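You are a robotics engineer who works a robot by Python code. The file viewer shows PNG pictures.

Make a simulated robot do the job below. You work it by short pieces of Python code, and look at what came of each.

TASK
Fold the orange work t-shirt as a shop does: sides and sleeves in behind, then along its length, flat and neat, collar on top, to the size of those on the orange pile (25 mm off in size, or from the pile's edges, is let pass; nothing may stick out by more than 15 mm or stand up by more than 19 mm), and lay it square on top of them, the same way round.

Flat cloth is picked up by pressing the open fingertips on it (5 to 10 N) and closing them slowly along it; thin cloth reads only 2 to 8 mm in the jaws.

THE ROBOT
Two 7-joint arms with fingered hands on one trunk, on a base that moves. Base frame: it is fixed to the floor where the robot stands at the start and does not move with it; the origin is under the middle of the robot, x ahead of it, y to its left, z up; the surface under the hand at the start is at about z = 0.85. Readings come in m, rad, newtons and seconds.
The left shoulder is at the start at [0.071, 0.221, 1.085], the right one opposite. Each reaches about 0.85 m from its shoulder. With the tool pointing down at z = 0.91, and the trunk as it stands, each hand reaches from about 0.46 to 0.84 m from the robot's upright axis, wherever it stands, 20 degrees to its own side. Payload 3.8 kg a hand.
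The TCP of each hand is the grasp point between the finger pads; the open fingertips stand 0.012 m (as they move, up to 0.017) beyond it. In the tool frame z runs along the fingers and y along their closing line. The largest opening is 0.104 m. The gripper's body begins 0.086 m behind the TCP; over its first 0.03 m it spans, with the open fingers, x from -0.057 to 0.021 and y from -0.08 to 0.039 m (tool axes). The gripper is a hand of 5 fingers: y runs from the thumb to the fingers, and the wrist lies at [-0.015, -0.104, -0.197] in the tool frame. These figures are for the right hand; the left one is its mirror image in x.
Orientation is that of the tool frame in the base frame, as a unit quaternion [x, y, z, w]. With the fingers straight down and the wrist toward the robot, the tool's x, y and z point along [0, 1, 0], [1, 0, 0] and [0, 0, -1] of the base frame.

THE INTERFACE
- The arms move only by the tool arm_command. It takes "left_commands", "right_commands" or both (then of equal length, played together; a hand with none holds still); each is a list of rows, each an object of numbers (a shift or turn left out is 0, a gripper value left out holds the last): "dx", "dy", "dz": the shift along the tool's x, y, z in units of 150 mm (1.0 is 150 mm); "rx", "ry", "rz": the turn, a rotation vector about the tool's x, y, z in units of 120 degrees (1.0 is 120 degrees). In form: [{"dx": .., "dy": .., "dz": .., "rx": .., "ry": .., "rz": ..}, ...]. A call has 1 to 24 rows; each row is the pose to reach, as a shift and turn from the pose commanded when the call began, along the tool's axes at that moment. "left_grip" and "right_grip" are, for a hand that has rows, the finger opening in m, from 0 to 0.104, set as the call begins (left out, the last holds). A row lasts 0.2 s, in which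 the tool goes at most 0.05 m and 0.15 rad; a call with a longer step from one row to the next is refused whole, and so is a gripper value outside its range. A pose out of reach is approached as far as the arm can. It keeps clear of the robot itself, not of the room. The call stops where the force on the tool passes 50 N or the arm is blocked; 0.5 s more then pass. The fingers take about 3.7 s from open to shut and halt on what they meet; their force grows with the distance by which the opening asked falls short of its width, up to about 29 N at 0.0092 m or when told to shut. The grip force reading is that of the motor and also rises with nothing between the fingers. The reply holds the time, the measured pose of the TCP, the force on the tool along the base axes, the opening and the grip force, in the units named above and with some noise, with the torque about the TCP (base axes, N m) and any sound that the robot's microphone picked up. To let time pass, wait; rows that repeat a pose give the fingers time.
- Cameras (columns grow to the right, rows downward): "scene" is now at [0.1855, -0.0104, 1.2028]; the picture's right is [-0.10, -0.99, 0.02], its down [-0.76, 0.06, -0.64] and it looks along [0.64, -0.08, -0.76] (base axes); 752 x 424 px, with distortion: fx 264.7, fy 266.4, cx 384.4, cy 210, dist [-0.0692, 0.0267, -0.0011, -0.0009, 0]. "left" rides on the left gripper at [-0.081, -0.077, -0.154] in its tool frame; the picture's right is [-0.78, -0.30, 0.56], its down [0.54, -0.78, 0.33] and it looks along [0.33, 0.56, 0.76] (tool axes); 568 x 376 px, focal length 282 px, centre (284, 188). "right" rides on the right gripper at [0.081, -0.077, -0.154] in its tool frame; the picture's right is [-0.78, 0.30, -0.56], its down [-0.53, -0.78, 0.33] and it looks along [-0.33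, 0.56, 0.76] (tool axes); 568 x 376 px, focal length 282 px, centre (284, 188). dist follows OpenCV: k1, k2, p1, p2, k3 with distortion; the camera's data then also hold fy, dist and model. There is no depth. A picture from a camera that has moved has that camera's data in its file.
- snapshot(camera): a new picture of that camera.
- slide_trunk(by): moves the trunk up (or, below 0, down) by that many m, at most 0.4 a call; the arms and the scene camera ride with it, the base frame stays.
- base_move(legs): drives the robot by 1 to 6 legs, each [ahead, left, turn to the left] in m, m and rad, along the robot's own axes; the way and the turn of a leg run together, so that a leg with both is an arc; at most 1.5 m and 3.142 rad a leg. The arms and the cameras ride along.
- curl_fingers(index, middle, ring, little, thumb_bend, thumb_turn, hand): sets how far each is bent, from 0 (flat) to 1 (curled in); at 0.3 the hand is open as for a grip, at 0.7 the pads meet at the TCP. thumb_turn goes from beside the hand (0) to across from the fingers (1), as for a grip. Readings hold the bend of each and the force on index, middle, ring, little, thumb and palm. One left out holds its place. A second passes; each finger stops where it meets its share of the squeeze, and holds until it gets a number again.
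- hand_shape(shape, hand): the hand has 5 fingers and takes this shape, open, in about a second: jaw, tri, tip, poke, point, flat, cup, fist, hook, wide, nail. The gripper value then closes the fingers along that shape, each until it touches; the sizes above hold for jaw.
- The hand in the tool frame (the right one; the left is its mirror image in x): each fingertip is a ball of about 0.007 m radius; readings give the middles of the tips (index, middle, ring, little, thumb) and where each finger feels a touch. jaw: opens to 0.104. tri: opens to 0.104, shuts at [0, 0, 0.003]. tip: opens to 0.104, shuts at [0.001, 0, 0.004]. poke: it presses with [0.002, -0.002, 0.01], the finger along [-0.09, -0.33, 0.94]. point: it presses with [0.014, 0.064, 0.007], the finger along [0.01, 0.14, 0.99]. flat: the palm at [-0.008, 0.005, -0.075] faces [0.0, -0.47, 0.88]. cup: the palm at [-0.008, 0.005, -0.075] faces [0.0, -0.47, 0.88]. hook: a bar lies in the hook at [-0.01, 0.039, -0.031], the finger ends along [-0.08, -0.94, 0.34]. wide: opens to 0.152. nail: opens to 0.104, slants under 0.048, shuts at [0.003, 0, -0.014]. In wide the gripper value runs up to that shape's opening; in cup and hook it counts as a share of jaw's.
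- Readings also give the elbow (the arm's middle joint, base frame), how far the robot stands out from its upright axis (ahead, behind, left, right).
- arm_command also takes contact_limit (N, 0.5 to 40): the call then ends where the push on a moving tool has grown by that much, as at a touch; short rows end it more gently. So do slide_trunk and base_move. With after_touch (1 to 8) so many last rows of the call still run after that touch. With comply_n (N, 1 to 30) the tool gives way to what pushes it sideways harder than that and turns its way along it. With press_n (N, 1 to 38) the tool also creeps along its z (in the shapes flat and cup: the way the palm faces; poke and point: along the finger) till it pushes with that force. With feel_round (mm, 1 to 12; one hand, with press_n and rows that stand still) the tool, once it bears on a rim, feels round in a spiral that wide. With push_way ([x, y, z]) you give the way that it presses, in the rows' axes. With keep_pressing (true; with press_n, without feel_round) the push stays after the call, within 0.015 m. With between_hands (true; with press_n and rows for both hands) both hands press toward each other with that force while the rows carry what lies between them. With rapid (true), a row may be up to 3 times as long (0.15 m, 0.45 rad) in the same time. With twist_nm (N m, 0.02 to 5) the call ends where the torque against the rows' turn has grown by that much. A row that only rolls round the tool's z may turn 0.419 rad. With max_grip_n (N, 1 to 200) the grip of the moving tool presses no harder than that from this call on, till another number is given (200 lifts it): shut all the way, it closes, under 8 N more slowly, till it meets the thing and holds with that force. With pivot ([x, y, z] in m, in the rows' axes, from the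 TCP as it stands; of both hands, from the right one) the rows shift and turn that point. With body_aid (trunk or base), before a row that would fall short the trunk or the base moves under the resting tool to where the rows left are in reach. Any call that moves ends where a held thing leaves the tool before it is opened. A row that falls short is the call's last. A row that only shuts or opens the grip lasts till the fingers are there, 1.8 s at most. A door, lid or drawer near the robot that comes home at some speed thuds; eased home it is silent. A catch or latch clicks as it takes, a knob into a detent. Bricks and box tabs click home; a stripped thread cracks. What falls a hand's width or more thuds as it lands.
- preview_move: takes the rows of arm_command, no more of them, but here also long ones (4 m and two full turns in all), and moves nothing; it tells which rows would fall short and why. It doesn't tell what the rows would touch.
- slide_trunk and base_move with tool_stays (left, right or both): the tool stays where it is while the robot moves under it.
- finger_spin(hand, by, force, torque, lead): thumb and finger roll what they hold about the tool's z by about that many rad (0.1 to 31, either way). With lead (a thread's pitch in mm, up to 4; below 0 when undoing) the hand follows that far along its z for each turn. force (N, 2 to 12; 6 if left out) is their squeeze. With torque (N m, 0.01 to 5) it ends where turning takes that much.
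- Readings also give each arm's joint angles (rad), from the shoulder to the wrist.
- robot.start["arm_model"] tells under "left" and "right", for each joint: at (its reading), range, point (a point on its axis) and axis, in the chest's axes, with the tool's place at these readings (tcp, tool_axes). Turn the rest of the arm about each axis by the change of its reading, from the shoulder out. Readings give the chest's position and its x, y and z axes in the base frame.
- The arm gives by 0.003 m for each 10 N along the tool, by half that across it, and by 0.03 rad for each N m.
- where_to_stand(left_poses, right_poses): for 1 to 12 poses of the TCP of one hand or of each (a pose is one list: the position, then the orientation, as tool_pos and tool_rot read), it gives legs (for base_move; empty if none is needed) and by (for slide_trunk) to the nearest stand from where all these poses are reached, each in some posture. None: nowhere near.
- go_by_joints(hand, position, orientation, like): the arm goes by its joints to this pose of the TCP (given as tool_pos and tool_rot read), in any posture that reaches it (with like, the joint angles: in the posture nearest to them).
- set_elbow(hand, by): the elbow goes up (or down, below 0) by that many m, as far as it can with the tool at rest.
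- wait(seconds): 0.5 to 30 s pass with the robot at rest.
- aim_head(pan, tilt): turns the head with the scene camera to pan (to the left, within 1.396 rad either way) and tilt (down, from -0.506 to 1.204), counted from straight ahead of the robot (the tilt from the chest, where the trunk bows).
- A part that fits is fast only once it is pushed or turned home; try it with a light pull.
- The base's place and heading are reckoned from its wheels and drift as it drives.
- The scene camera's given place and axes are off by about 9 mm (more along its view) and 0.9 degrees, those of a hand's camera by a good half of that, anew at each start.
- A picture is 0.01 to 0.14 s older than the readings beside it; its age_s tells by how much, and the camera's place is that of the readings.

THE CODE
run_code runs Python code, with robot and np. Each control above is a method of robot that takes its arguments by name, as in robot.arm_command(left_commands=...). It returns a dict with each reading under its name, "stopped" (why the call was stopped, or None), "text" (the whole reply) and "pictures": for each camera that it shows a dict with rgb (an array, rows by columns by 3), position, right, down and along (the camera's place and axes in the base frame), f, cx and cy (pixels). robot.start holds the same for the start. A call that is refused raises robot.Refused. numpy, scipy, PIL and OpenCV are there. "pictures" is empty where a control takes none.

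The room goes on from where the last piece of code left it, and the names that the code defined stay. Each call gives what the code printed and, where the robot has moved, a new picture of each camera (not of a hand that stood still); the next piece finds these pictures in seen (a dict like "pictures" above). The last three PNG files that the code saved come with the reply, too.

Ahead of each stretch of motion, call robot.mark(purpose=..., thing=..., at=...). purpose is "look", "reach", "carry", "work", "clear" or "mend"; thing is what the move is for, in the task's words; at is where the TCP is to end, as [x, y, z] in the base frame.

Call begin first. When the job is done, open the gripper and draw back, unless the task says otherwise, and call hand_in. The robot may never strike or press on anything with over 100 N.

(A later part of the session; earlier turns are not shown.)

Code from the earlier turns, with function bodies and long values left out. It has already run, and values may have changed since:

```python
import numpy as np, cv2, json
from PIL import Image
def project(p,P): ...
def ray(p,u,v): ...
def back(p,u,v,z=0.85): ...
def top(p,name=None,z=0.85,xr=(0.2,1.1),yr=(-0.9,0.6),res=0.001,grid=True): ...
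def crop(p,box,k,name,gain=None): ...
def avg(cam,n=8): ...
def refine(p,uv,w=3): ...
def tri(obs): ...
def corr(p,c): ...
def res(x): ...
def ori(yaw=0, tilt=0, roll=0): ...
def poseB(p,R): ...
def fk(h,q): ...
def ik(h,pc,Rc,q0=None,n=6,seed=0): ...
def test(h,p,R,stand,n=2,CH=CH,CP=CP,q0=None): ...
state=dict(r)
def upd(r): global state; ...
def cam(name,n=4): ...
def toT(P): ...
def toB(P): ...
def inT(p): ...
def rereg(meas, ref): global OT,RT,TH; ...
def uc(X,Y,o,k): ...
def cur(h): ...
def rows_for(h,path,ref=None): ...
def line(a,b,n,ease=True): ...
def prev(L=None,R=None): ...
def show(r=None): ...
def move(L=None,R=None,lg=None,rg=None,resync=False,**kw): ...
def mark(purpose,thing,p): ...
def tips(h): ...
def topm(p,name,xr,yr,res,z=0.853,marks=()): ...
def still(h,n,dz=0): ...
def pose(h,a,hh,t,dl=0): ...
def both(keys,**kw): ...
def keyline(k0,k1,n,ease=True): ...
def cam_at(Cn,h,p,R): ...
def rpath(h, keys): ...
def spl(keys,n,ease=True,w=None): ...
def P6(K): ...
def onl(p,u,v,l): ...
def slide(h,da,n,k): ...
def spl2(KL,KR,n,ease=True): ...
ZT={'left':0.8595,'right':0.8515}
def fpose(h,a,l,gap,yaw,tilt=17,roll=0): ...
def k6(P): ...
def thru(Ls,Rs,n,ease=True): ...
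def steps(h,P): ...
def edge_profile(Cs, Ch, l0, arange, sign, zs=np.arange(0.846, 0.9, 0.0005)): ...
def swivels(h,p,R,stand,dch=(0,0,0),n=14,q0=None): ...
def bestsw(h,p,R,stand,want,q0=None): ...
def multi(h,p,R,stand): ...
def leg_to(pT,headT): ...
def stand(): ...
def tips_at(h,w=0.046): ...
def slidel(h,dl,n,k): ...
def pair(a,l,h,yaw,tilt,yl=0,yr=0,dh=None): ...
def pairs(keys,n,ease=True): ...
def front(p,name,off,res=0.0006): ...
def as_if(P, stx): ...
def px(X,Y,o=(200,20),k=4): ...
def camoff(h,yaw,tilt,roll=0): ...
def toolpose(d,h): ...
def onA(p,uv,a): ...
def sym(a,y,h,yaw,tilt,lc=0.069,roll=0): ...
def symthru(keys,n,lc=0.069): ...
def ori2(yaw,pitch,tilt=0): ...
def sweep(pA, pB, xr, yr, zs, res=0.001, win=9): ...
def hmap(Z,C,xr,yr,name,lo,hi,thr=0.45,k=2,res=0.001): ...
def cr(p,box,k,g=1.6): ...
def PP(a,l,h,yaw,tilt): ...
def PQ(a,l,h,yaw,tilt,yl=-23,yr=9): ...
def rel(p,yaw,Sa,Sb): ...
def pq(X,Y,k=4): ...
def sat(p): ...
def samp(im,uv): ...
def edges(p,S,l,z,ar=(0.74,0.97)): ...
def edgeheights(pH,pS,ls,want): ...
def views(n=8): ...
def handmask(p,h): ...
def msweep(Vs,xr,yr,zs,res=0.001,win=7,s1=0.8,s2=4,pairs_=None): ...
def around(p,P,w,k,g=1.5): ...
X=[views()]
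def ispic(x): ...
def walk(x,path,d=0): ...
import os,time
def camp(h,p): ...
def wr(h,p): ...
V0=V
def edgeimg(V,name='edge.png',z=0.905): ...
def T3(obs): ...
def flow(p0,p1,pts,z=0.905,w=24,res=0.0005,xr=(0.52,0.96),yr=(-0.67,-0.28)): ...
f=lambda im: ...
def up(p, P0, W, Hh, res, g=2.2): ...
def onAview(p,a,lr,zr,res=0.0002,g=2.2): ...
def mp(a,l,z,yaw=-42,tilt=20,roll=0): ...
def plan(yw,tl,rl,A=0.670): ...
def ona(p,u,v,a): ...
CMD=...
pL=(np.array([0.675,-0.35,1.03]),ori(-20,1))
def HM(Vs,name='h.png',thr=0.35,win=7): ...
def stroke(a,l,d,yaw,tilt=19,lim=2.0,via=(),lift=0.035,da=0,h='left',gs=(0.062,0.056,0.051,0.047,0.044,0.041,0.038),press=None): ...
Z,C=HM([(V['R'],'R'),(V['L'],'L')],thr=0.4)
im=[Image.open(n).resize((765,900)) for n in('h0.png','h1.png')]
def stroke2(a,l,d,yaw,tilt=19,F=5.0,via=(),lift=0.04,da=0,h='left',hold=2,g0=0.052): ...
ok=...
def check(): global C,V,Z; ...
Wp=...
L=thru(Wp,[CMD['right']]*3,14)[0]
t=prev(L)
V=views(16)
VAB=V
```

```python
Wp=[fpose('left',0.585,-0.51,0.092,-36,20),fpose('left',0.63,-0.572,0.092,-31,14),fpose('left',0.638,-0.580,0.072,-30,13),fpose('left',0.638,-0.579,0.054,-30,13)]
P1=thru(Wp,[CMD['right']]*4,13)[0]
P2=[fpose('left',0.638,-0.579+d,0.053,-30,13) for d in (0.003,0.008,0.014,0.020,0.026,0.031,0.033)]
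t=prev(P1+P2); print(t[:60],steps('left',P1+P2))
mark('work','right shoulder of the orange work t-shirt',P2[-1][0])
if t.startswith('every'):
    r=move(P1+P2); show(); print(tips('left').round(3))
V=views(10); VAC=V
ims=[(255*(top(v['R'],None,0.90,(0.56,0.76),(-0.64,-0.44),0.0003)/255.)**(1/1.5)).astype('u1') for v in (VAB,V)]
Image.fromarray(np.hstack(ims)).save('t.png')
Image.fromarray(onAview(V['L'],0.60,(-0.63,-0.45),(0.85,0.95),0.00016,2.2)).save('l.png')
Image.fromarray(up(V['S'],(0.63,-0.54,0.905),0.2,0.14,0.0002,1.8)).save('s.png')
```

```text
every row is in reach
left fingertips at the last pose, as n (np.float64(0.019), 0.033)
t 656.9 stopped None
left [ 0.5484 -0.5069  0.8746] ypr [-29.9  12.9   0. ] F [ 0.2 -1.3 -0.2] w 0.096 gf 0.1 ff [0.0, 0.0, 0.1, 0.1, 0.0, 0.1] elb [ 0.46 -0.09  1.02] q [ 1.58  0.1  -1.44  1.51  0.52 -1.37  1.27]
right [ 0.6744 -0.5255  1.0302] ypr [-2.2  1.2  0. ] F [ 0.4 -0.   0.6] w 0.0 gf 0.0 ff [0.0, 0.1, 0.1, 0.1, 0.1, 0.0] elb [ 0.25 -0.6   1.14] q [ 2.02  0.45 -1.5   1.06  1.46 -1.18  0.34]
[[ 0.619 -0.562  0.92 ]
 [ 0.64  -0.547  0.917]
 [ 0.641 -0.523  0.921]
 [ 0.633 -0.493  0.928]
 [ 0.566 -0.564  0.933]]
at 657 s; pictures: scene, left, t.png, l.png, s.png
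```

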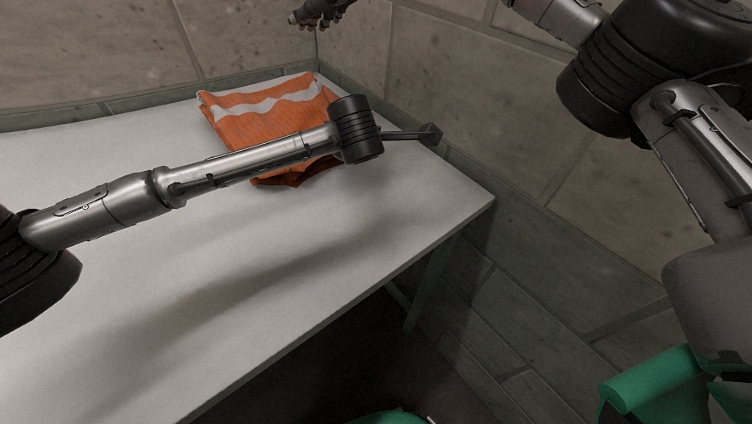

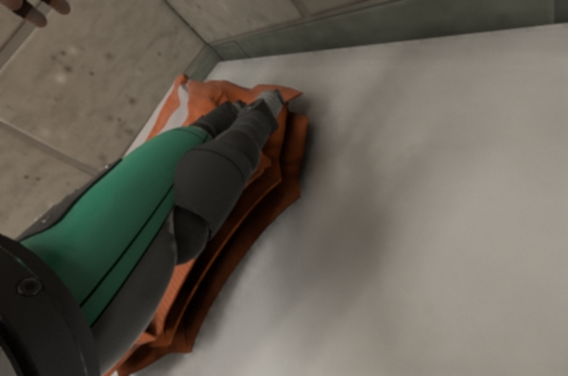

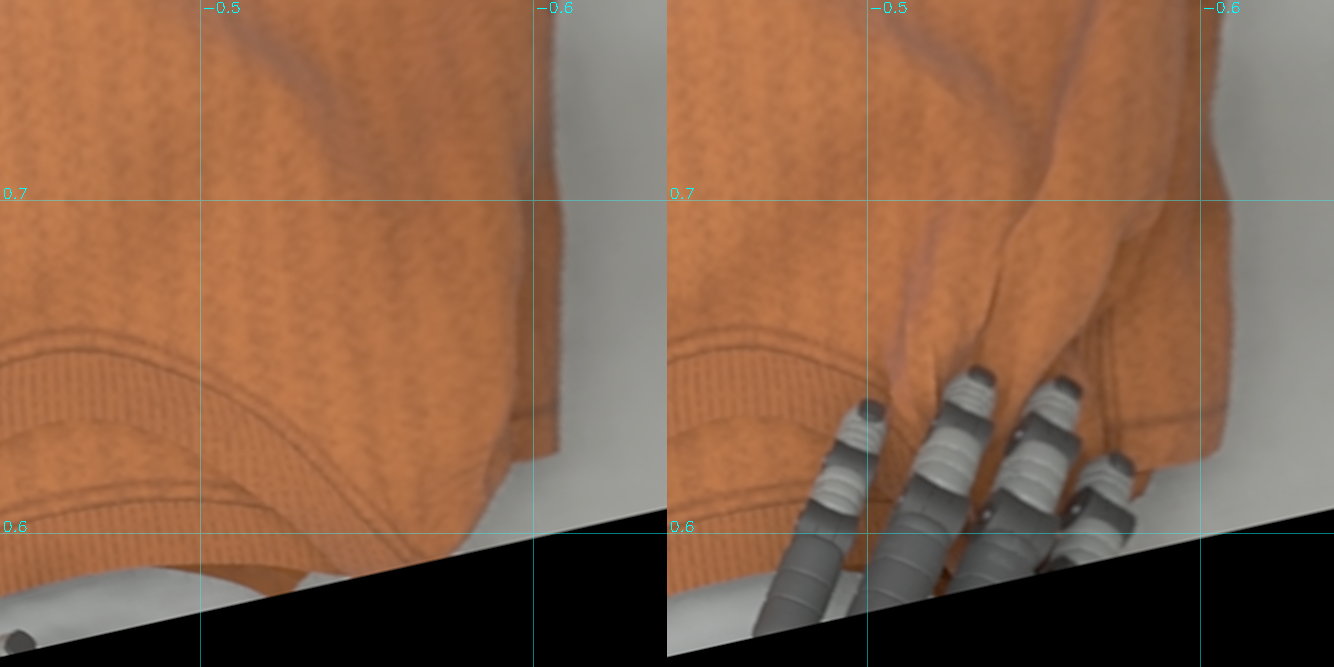

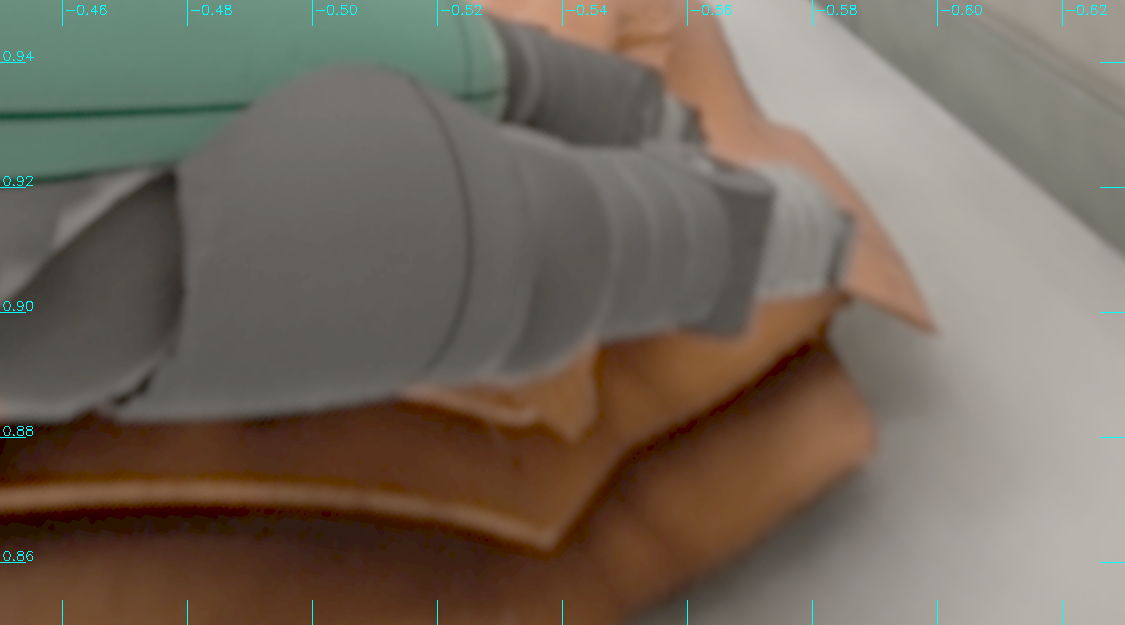

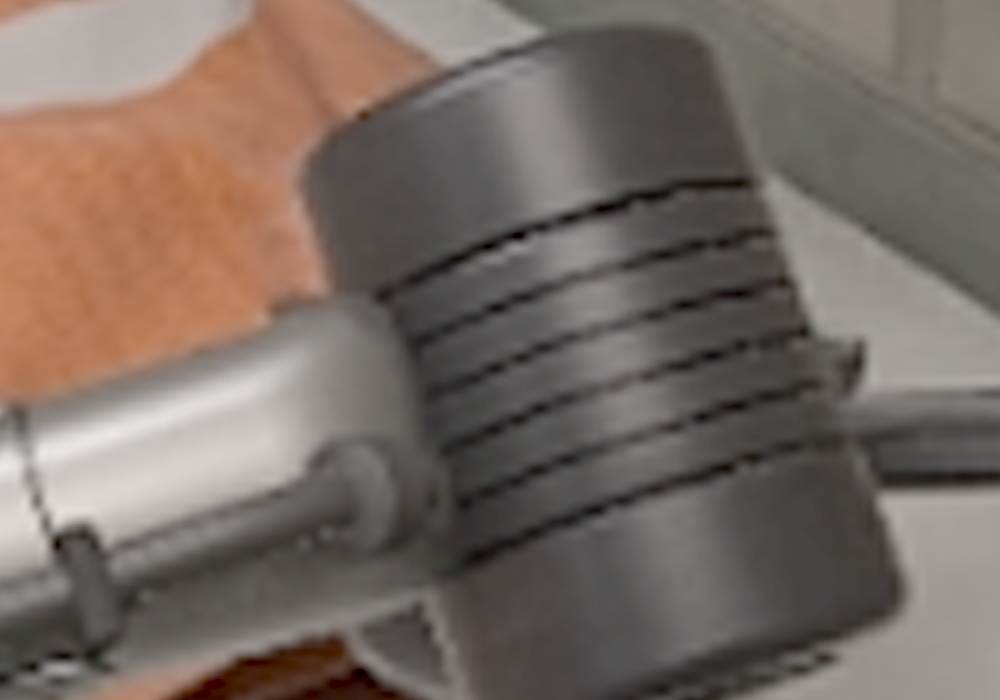

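```python
K=[(0.638,-0.545,0.060),(0.637,-0.539,0.064),(0.636,-0.538,0.058),(0.636,-0.543,0.056),(0.636,-0.551,0.056),(0.636,-0.560,0.056),(0.636,-0.569,0.056),(0.636,-0.577,0.056),(0.636,-0.583,0.056)]
P=[fpose('left',a,l,g,-30,13) for a,l,g in K]
mark('work','right shoulder of the orange work t-shirt',P[-1][0])
r=move(P); show(); print(tips('left').round(3))
V=views(10); VAD=V
ims=[(255*(top(v['R'],None,0.90,(0.56,0.76),(-0.64,-0.44),0.0003)/255.)**(1/1.5)).astype('u1') for v in (VAB,V)]
Image.fromarray(np.hstack(ims)).save('t.png')
```

```text
t 659.1 stopped None
left [ 0.5465 -0.5432  0.8775] ypr [-29.8  12.8   0. ] F [ 0.2 -1.1 -0.2] w 0.096 gf 0.1 ff [0.0, 0.0, 0.1, 0.0, 0.0, 0.1] elb [ 0.44 -0.13  1.03] q [ 1.61 -0.03 -1.46  1.34  0.55 -1.32  1.26]
right [ 0.6745 -0.5253  1.03  ] ypr [-2.2  1.2  0. ] F [0.2 0.1 0.2] w 0.0 gf 0.0 ff [0.0, 0.0, 0.0, 0.1, 0.0, 0.0] elb [ 0.25 -0.6   1.14] q [ 2.02  0.45 -1.5   1.06  1.46 -1.18  0.34]
[[ 0.617 -0.598  0.922]
 [ 0.638 -0.583  0.92 ]
 [ 0.64  -0.559  0.923]
 [ 0.631 -0.53   0.93 ]
 [ 0.564 -0.601  0.936]]
at 659 s; pictures: scene, left, t.png
```

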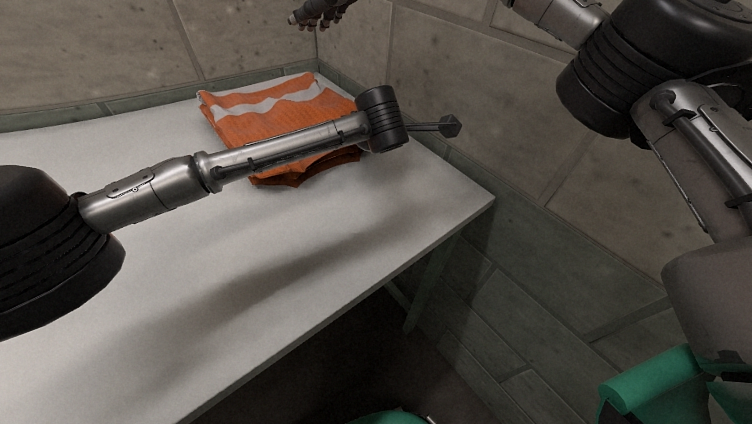

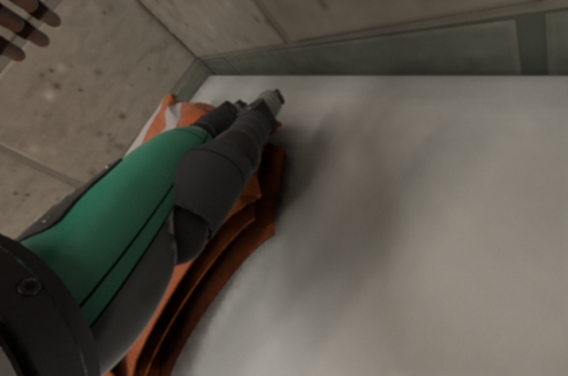

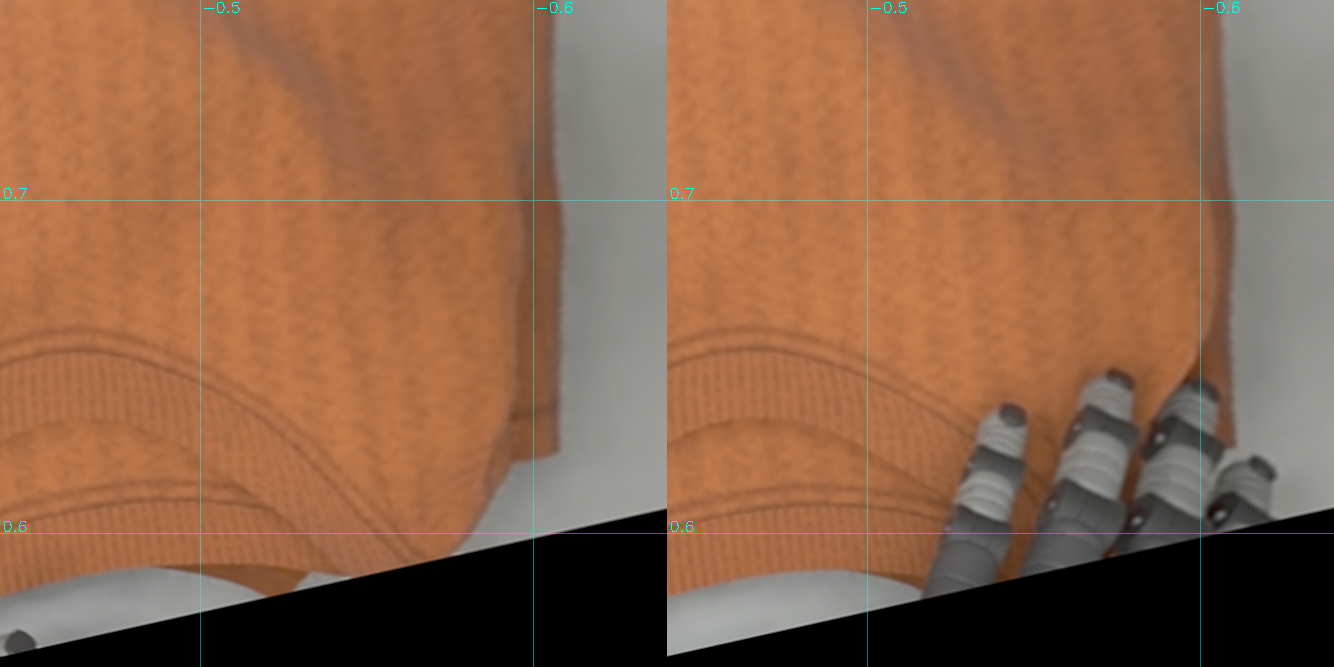

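```python
P=[fpose('left',a,l,g,-30,13) for a,l,g in[(0.636,-0.588,0.055),(0.636,-0.591,0.056),(0.636,-0.592,0.064),(0.636,-0.590,0.080)]]
keep=CMD['left']; CMD['left']=P[-1]
P+=thru([fpose('left',0.625,-0.53,0.105,-29,12),(np.array([0.59,-0.37,0.975]),ori(-24,7)),pL],[CMD['right']]*3,14)[0]; CMD['left']=keep
t=prev(P); print(t[:60],steps('left',P))
mark('clear','right shoulder of the orange work t-shirt',pL[0])
if t.startswith('every'): r=move(P); show()
check(); VAE=V
```

```text
every row is in reach
left fingertips at the last pose, as n (np.float64(0.031), 0.028)
t 663.1 stopped None
left [ 0.6766 -0.3489  1.0281] ypr [-19.7   0.4   0.2] F [ 0.3 -1.1 -0.7] w 0.096 gf 0.1 ff [0.1, 0.0, 0.0, 0.1, 0.0, 0.0] elb [ 0.48 -0.01  1.1 ] q [ 1.84  0.38 -1.2   1.35  1.   -1.56  0.87]
right [ 0.6745 -0.5255  1.0301] ypr [-2.2  1.2  0. ] F [0.2 0.2 0.8] w 0.0 gf 0.1 ff [0.0, 0.0, 0.0, 0.1, 0.0, 0.0] elb [ 0.25 -0.6   1.14] q [ 2.02  0.45 -1.5   1.06  1.46 -1.18  0.34]
0.38 [30. 55. 62. 72. 78. 80.]
at 663 s; pictures: scene, left, h.png, t.png, s.png
```

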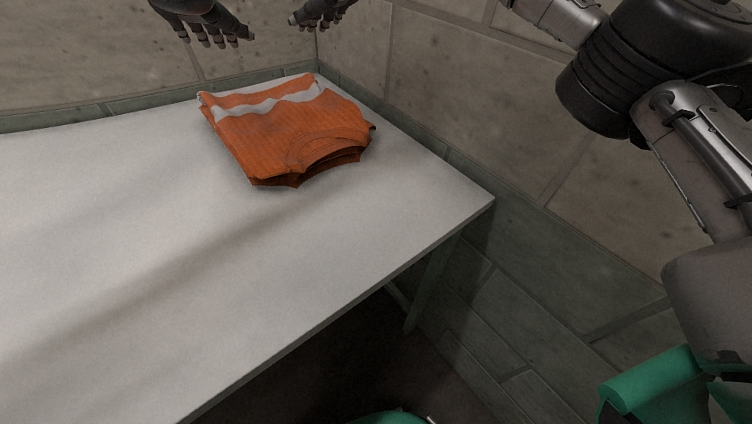

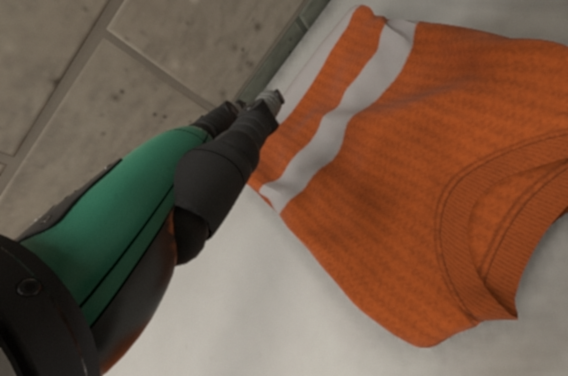

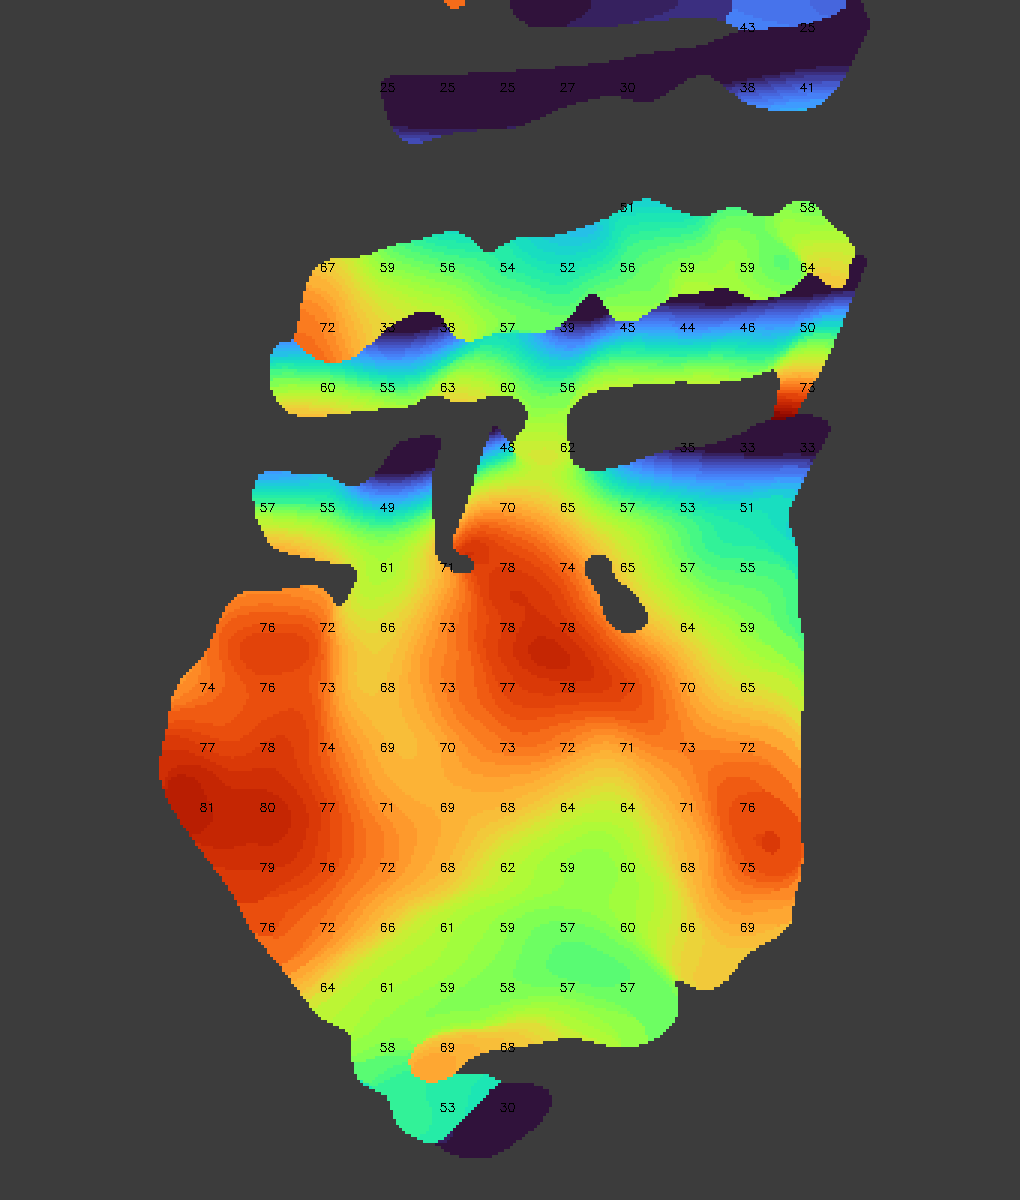

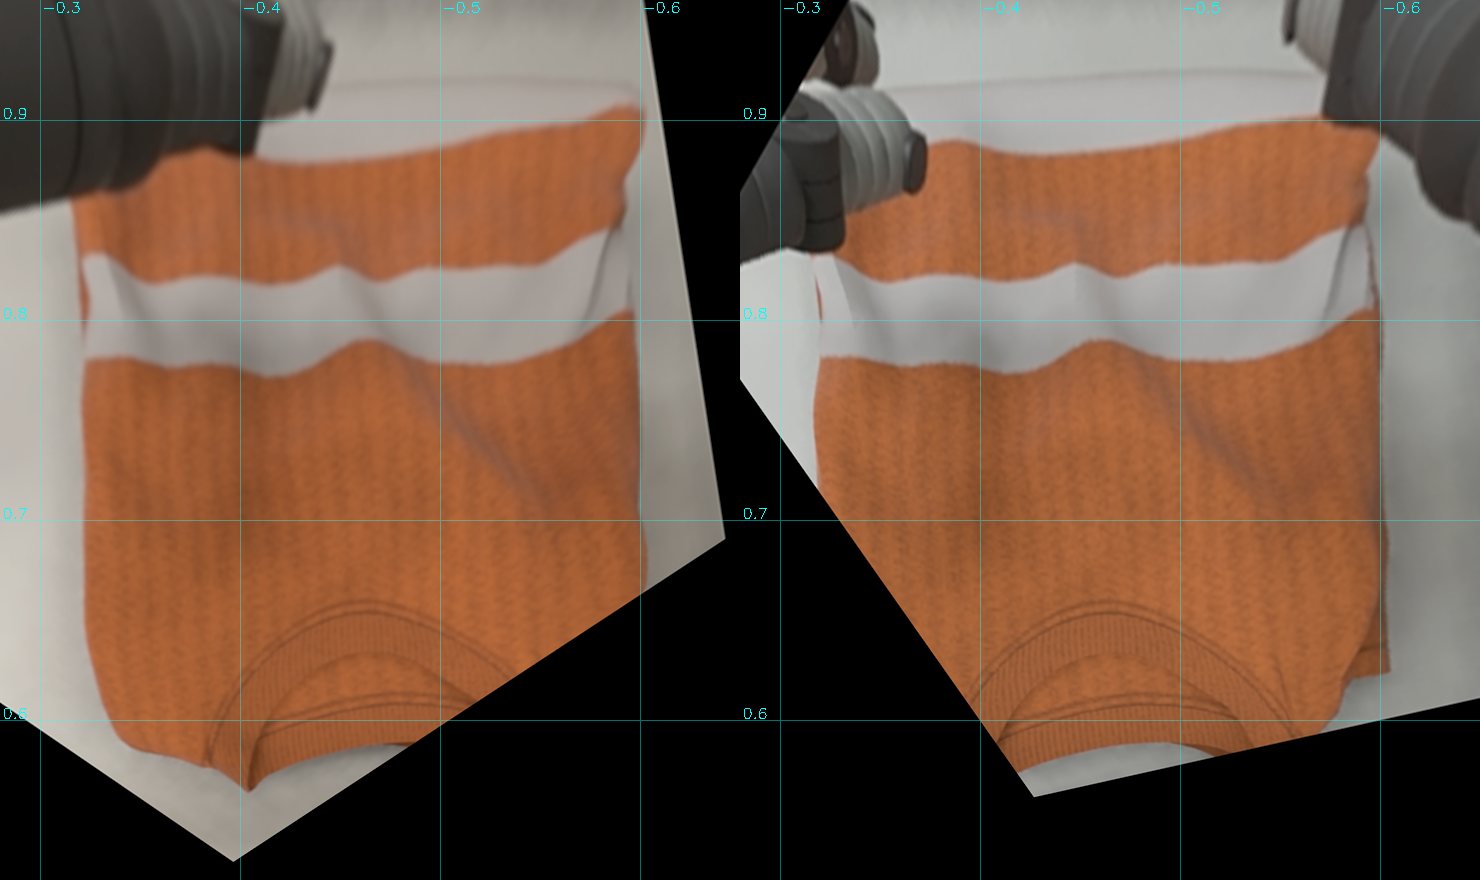

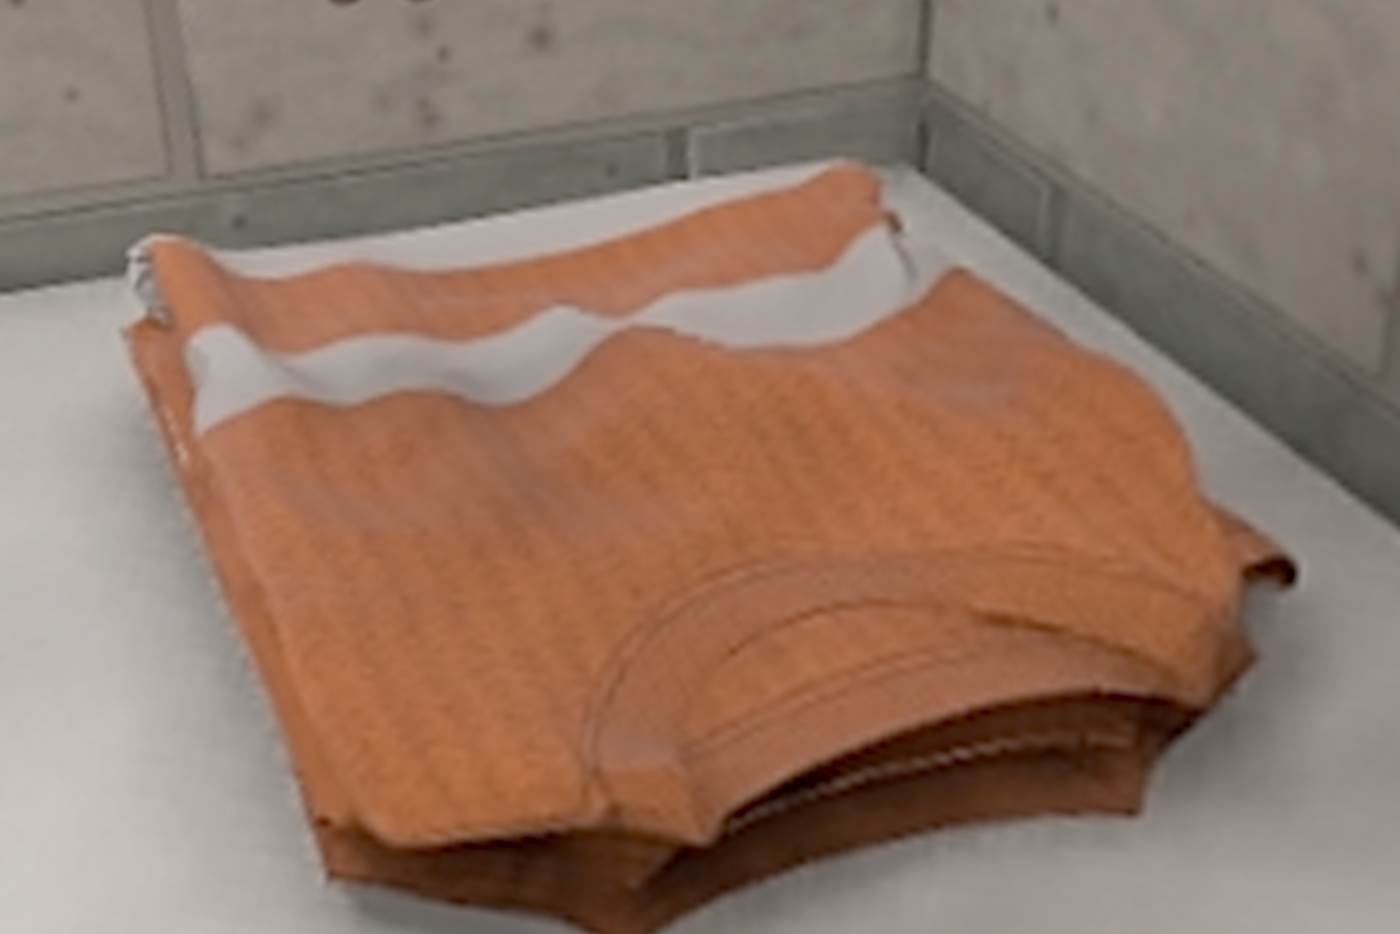

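```python
Wp=[(np.array([0.585,-0.365,0.975]),ori(-25,8)),fpose('left',0.615,-0.53,0.115,-33,17),fpose('left',0.642,-0.625,0.10,-36,20)]
L=thru(Wp,[CMD['right']]*3,16)[0]; t=prev(L); print(t[:60],steps('left',L))
mark('reach','hem corner of the orange work t-shirt',mp(0.640,-0.634,0.892,-36)[0])
if t.startswith('every'):
    r=move(L)
    upd(robot.curl_fingers(index=0.15,middle=0.15,hand='left')); TM=np.array(state['left_fingertips'][1]); print(TM)
    P1=thru([mp(0.640,-0.634,0.91,-36),mp(0.640,-0.633,0.892,-36)],[CMD['right']]*2,4)[0]
    keep=CMD['left']; CMD['left']=P1[-1]
    P2=thru([mp(0.640,-0.617,0.894,-36),mp(0.641,-0.603,0.899,-36),mp(0.642,-0.590,0.902,-36),mp(0.643,-0.574,0.904,-36)],[CMD['right']]*4,9)[0]; CMD['left']=keep
    t=prev(P1+P2); print(t[:60],steps('left',P1+P2))
    if t.startswith('every'):
        r=move(P1)
        mark('work','hem corner of the orange work t-shirt',P2[-1][0])
        r=move(P2,contact_limit=4.0,resync=True); show(); print(tips('left').round(3))
V=views(10); VAF=V
ims=[(255*(top(v['R'],None,0.90,(0.56,0.76),(-0.64,-0.44),0.0003)/255.)**(1/1.5)).astype('u1') for v in (VAE,V)]
Image.fromarray(np.hstack(ims)).save('t.png')
Image.fromarray(onAview(V['L'],0.62,(-0.65,-0.47),(0.85,0.95),0.00016,2.2)).save('l.png')
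```

```text
every row is in reach
left fingertips at the last pose, as n (np.float64(0.031), 0.044)
[ 0.0112  0.0851 -0.0027]
every row is in reach
left fingertips at the last pose, as n (np.float64(0.014), 0.0)
t 671.9 stopped None
left [ 0.5742 -0.5362  0.8804] ypr [-35.3  19.7  -0.3] F [ 0.1 -1.3 -0.4] w 0.0402 gf 0.1 ff [0.1, 0.0, 0.1, 0.1, 0.0, 0.0] elb [ 0.46 -0.1   1.04] q [ 1.66  0.09 -1.56  1.42  0.51 -1.14  1.3 ]
right [ 0.6745 -0.5253  1.0302] ypr [-2.2  1.2  0. ] F [0.4 0.  0.7] w 0.0 gf 0.1 ff [0.0, 0.0, 0.1, 0.1, 0.0, 0.0] elb [ 0.25 -0.6   1.14] q [ 2.02  0.45 -1.5   1.06  1.46 -1.18  0.34]
[[ 0.628 -0.585  0.916]
 [ 0.645 -0.573  0.912]
 [ 0.66  -0.557  0.936]
 [ 0.654 -0.527  0.941]
 [ 0.58  -0.591  0.944]]
at 672 s; pictures: scene, left, t.png, l.png
```

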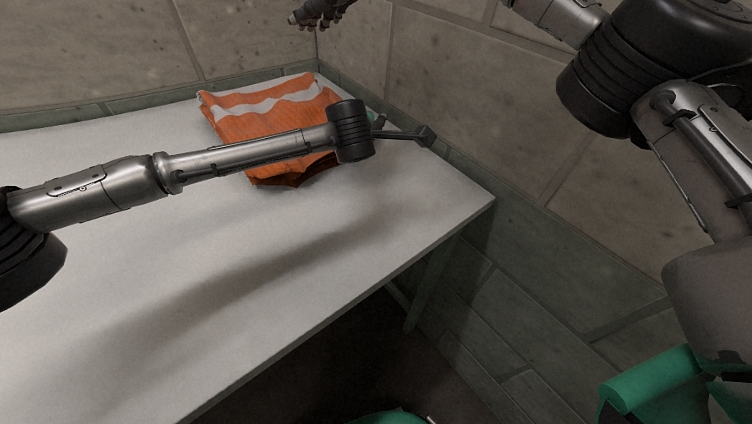

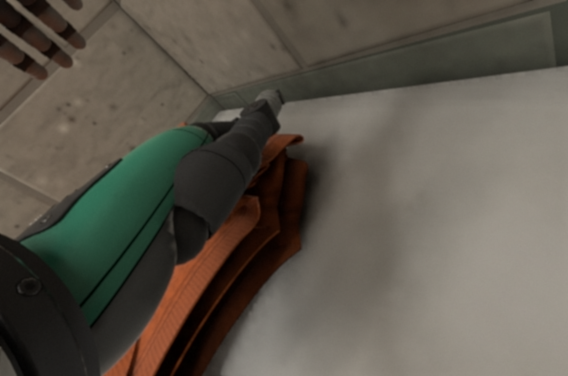

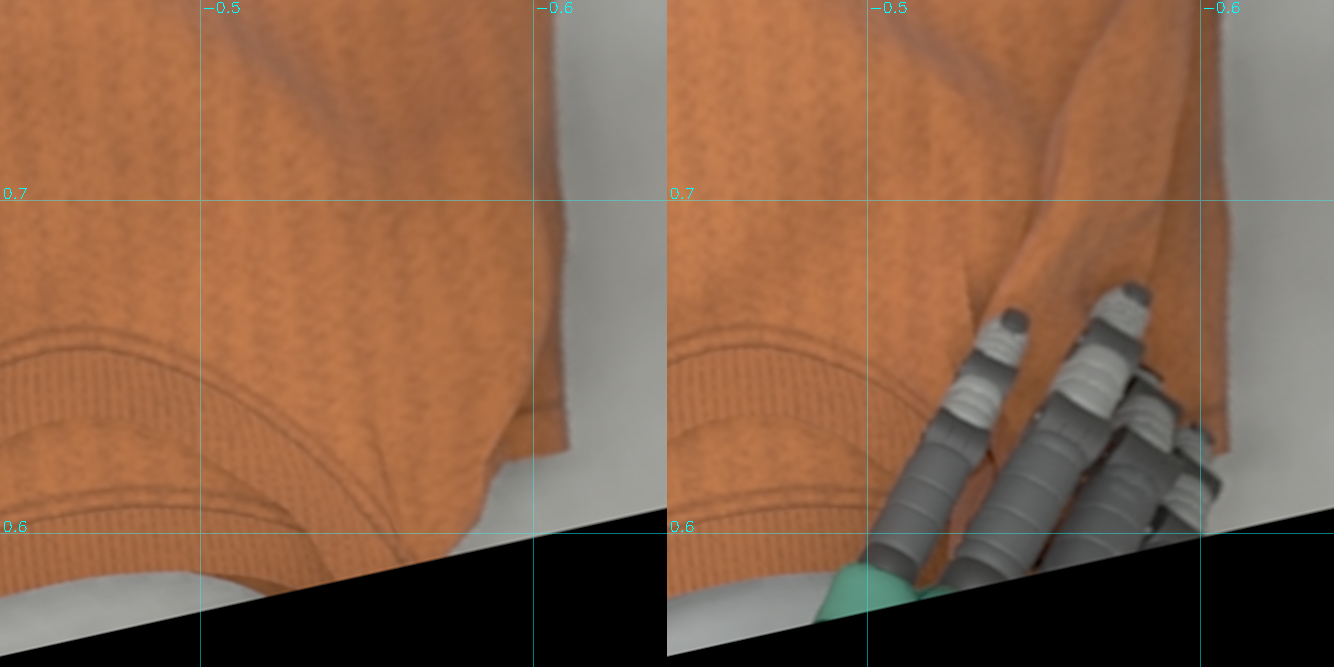

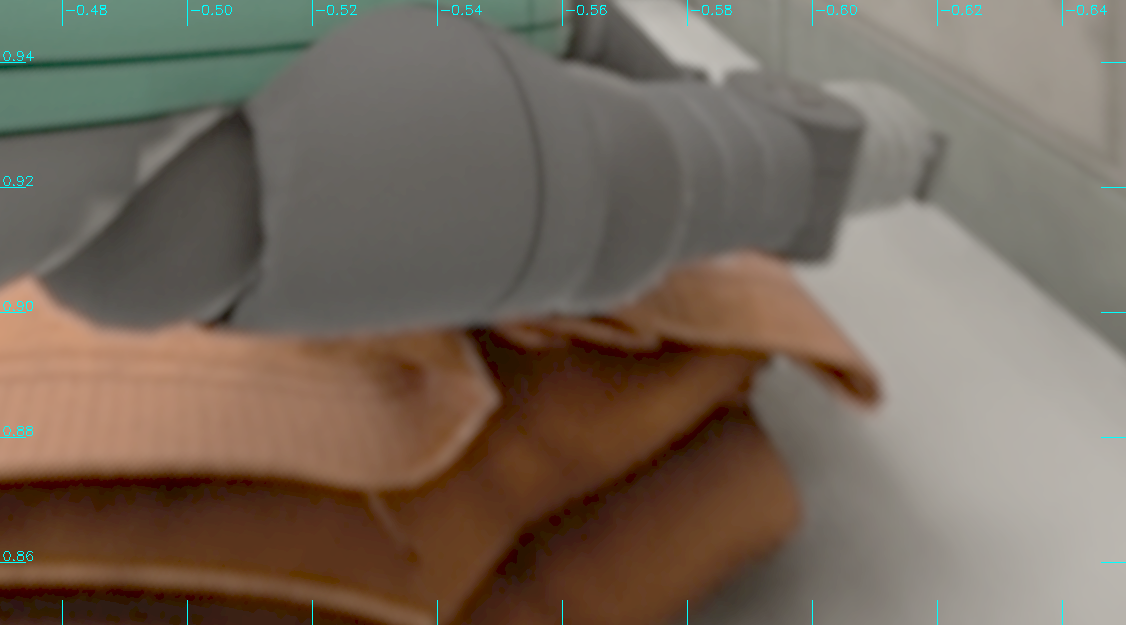

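```python
p0,Rl=CMD['left']
P=[(p0+[0,0,-0.003],Rl),(p0+[0,0,-0.0065],Rl),(p0+[0,0.002,-0.007],Rl)]+[(p0+[-0.1*d,d,-0.007],Rl) for d in (0.007,0.013,0.019,0.024,0.027)]
mark('work','hem corner of the orange work t-shirt',P[-1][0])
r=move(P); show(); print(tips('left').round(3))
V=views(10); VAG=V
ims=[(255*(top(v['R'],None,0.90,(0.56,0.76),(-0.64,-0.44),0.0003)/255.)**(1/1.5)).astype('u1') for v in (VAF,V)]
Image.fromarray(np.hstack(ims)).save('t.png')
Image.fromarray(onAview(V['L'],0.62,(-0.65,-0.47),(0.85,0.95),0.00016,2.2)).save('l.png')
```

```text
t 673.7 stopped None
left [ 0.5717 -0.5096  0.8733] ypr [-35.6  19.9  -0.3] F [ 0.2 -2.3  0.5] w 0.0402 gf 0.1 ff [0.1, 0.1, 0.1, 0.0, 0.0, 0.0] elb [ 0.47 -0.07  1.04] q [ 1.66  0.18 -1.58  1.55  0.49 -1.16  1.34]
right [ 0.6743 -0.5254  1.0303] ypr [-2.2  1.2  0. ] F [0.5 0.2 0.7] w 0.0 gf 0.0 ff [0.0, 0.0, 0.0, 0.0, 0.0, 0.0] elb [ 0.25 -0.6   1.14] q [ 2.02  0.45 -1.5   1.06  1.46 -1.18  0.34]
[[ 0.625 -0.558  0.909]
 [ 0.642 -0.547  0.907]
 [ 0.659 -0.532  0.93 ]
 [ 0.652 -0.501  0.934]
 [ 0.577 -0.564  0.937]]
at 674 s; pictures: scene, left, t.png, l.png
```

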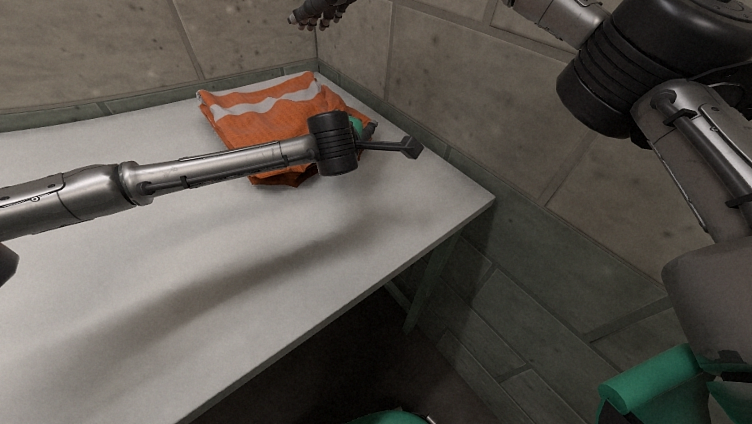

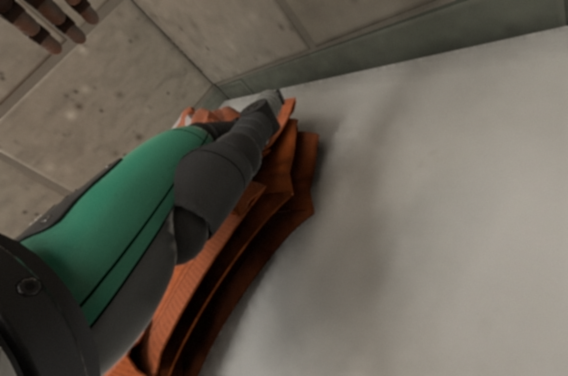

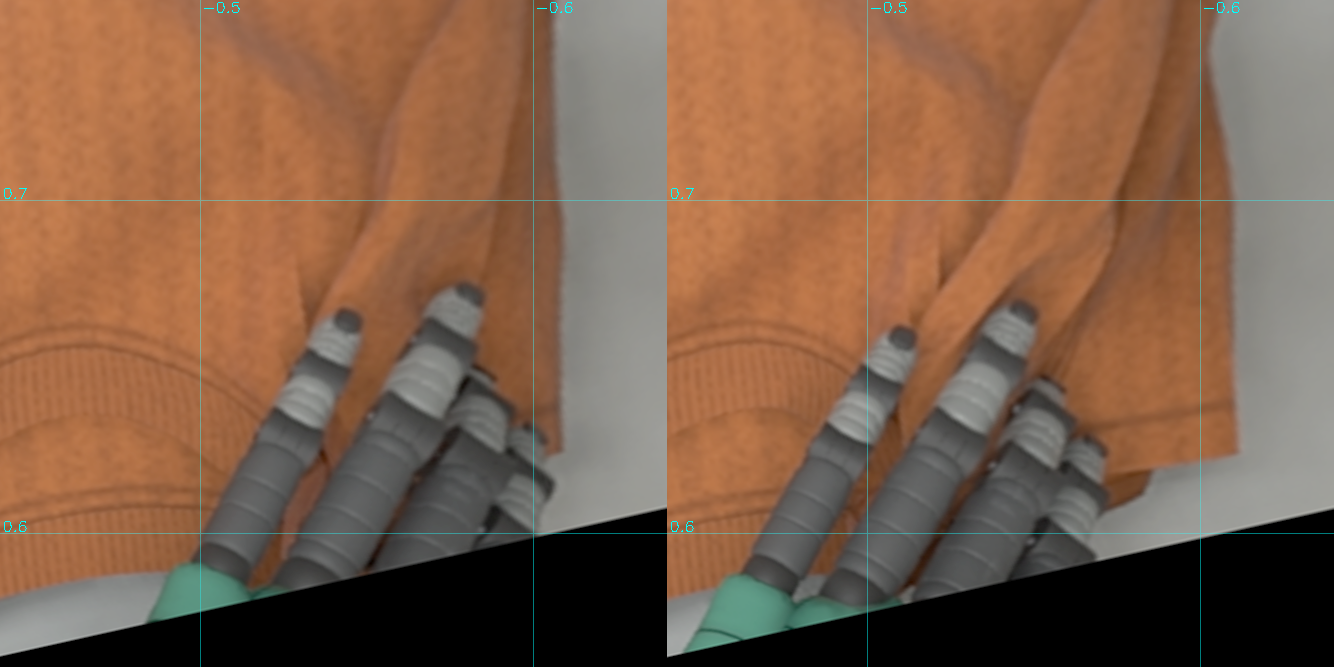

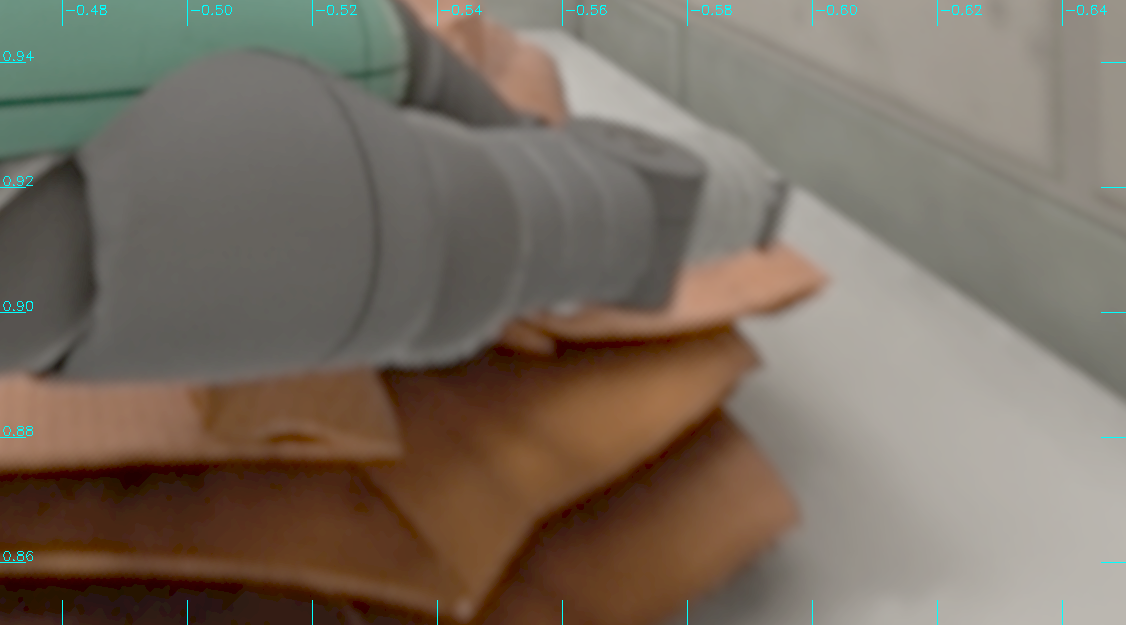

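```python
p0,Rl=CMD['left']
P=[(p0+[-0.1*d,d,-0.0005],Rl) for d in (0.004,0.009,0.013,0.016)]
mark('work','hem corner of the orange work t-shirt',P[-1][0])
r=move(P); show(); print(tips('left').round(3))
V=views(10); VAH=V
ims=[(255*(top(v['R'],None,0.90,(0.56,0.80),(-0.64,-0.42),0.0003)/255.)**(1/1.5)).astype('u1') for v in (VAG,V)]
Image.fromarray(np.hstack(ims)).save('t.png')
Image.fromarray(onAview(V['L'],0.62,(-0.65,-0.47),(0.85,0.95),0.00016,2.2)).save('l.png')
```

```text
t 674.9 stopped None
left [ 0.5697 -0.493   0.8736] ypr [-35.7  19.5  -0.2] F [ 0.2 -2.   0.8] w 0.0402 gf 0.1 ff [0.1, 0.0, 0.0, 0.0, 0.1, 0.1] elb [ 0.47 -0.06  1.04] q [ 1.66  0.24 -1.58  1.62  0.49 -1.17  1.34]
right [ 0.6743 -0.5254  1.0303] ypr [-2.2  1.2  0. ] F [0.5 0.2 0.6] w 0.0 gf 0.0 ff [0.0, 0.1, 0.1, 0.0, 0.1, 0.2] elb [ 0.25 -0.6   1.14] q [ 2.02  0.45 -1.5   1.06  1.46 -1.18  0.34]
[[ 0.623 -0.542  0.909]
 [ 0.64  -0.531  0.906]
 [ 0.657 -0.515  0.93 ]
 [ 0.65  -0.484  0.934]
 [ 0.576 -0.548  0.937]]
at 675 s; pictures: scene, left, t.png, l.png
```

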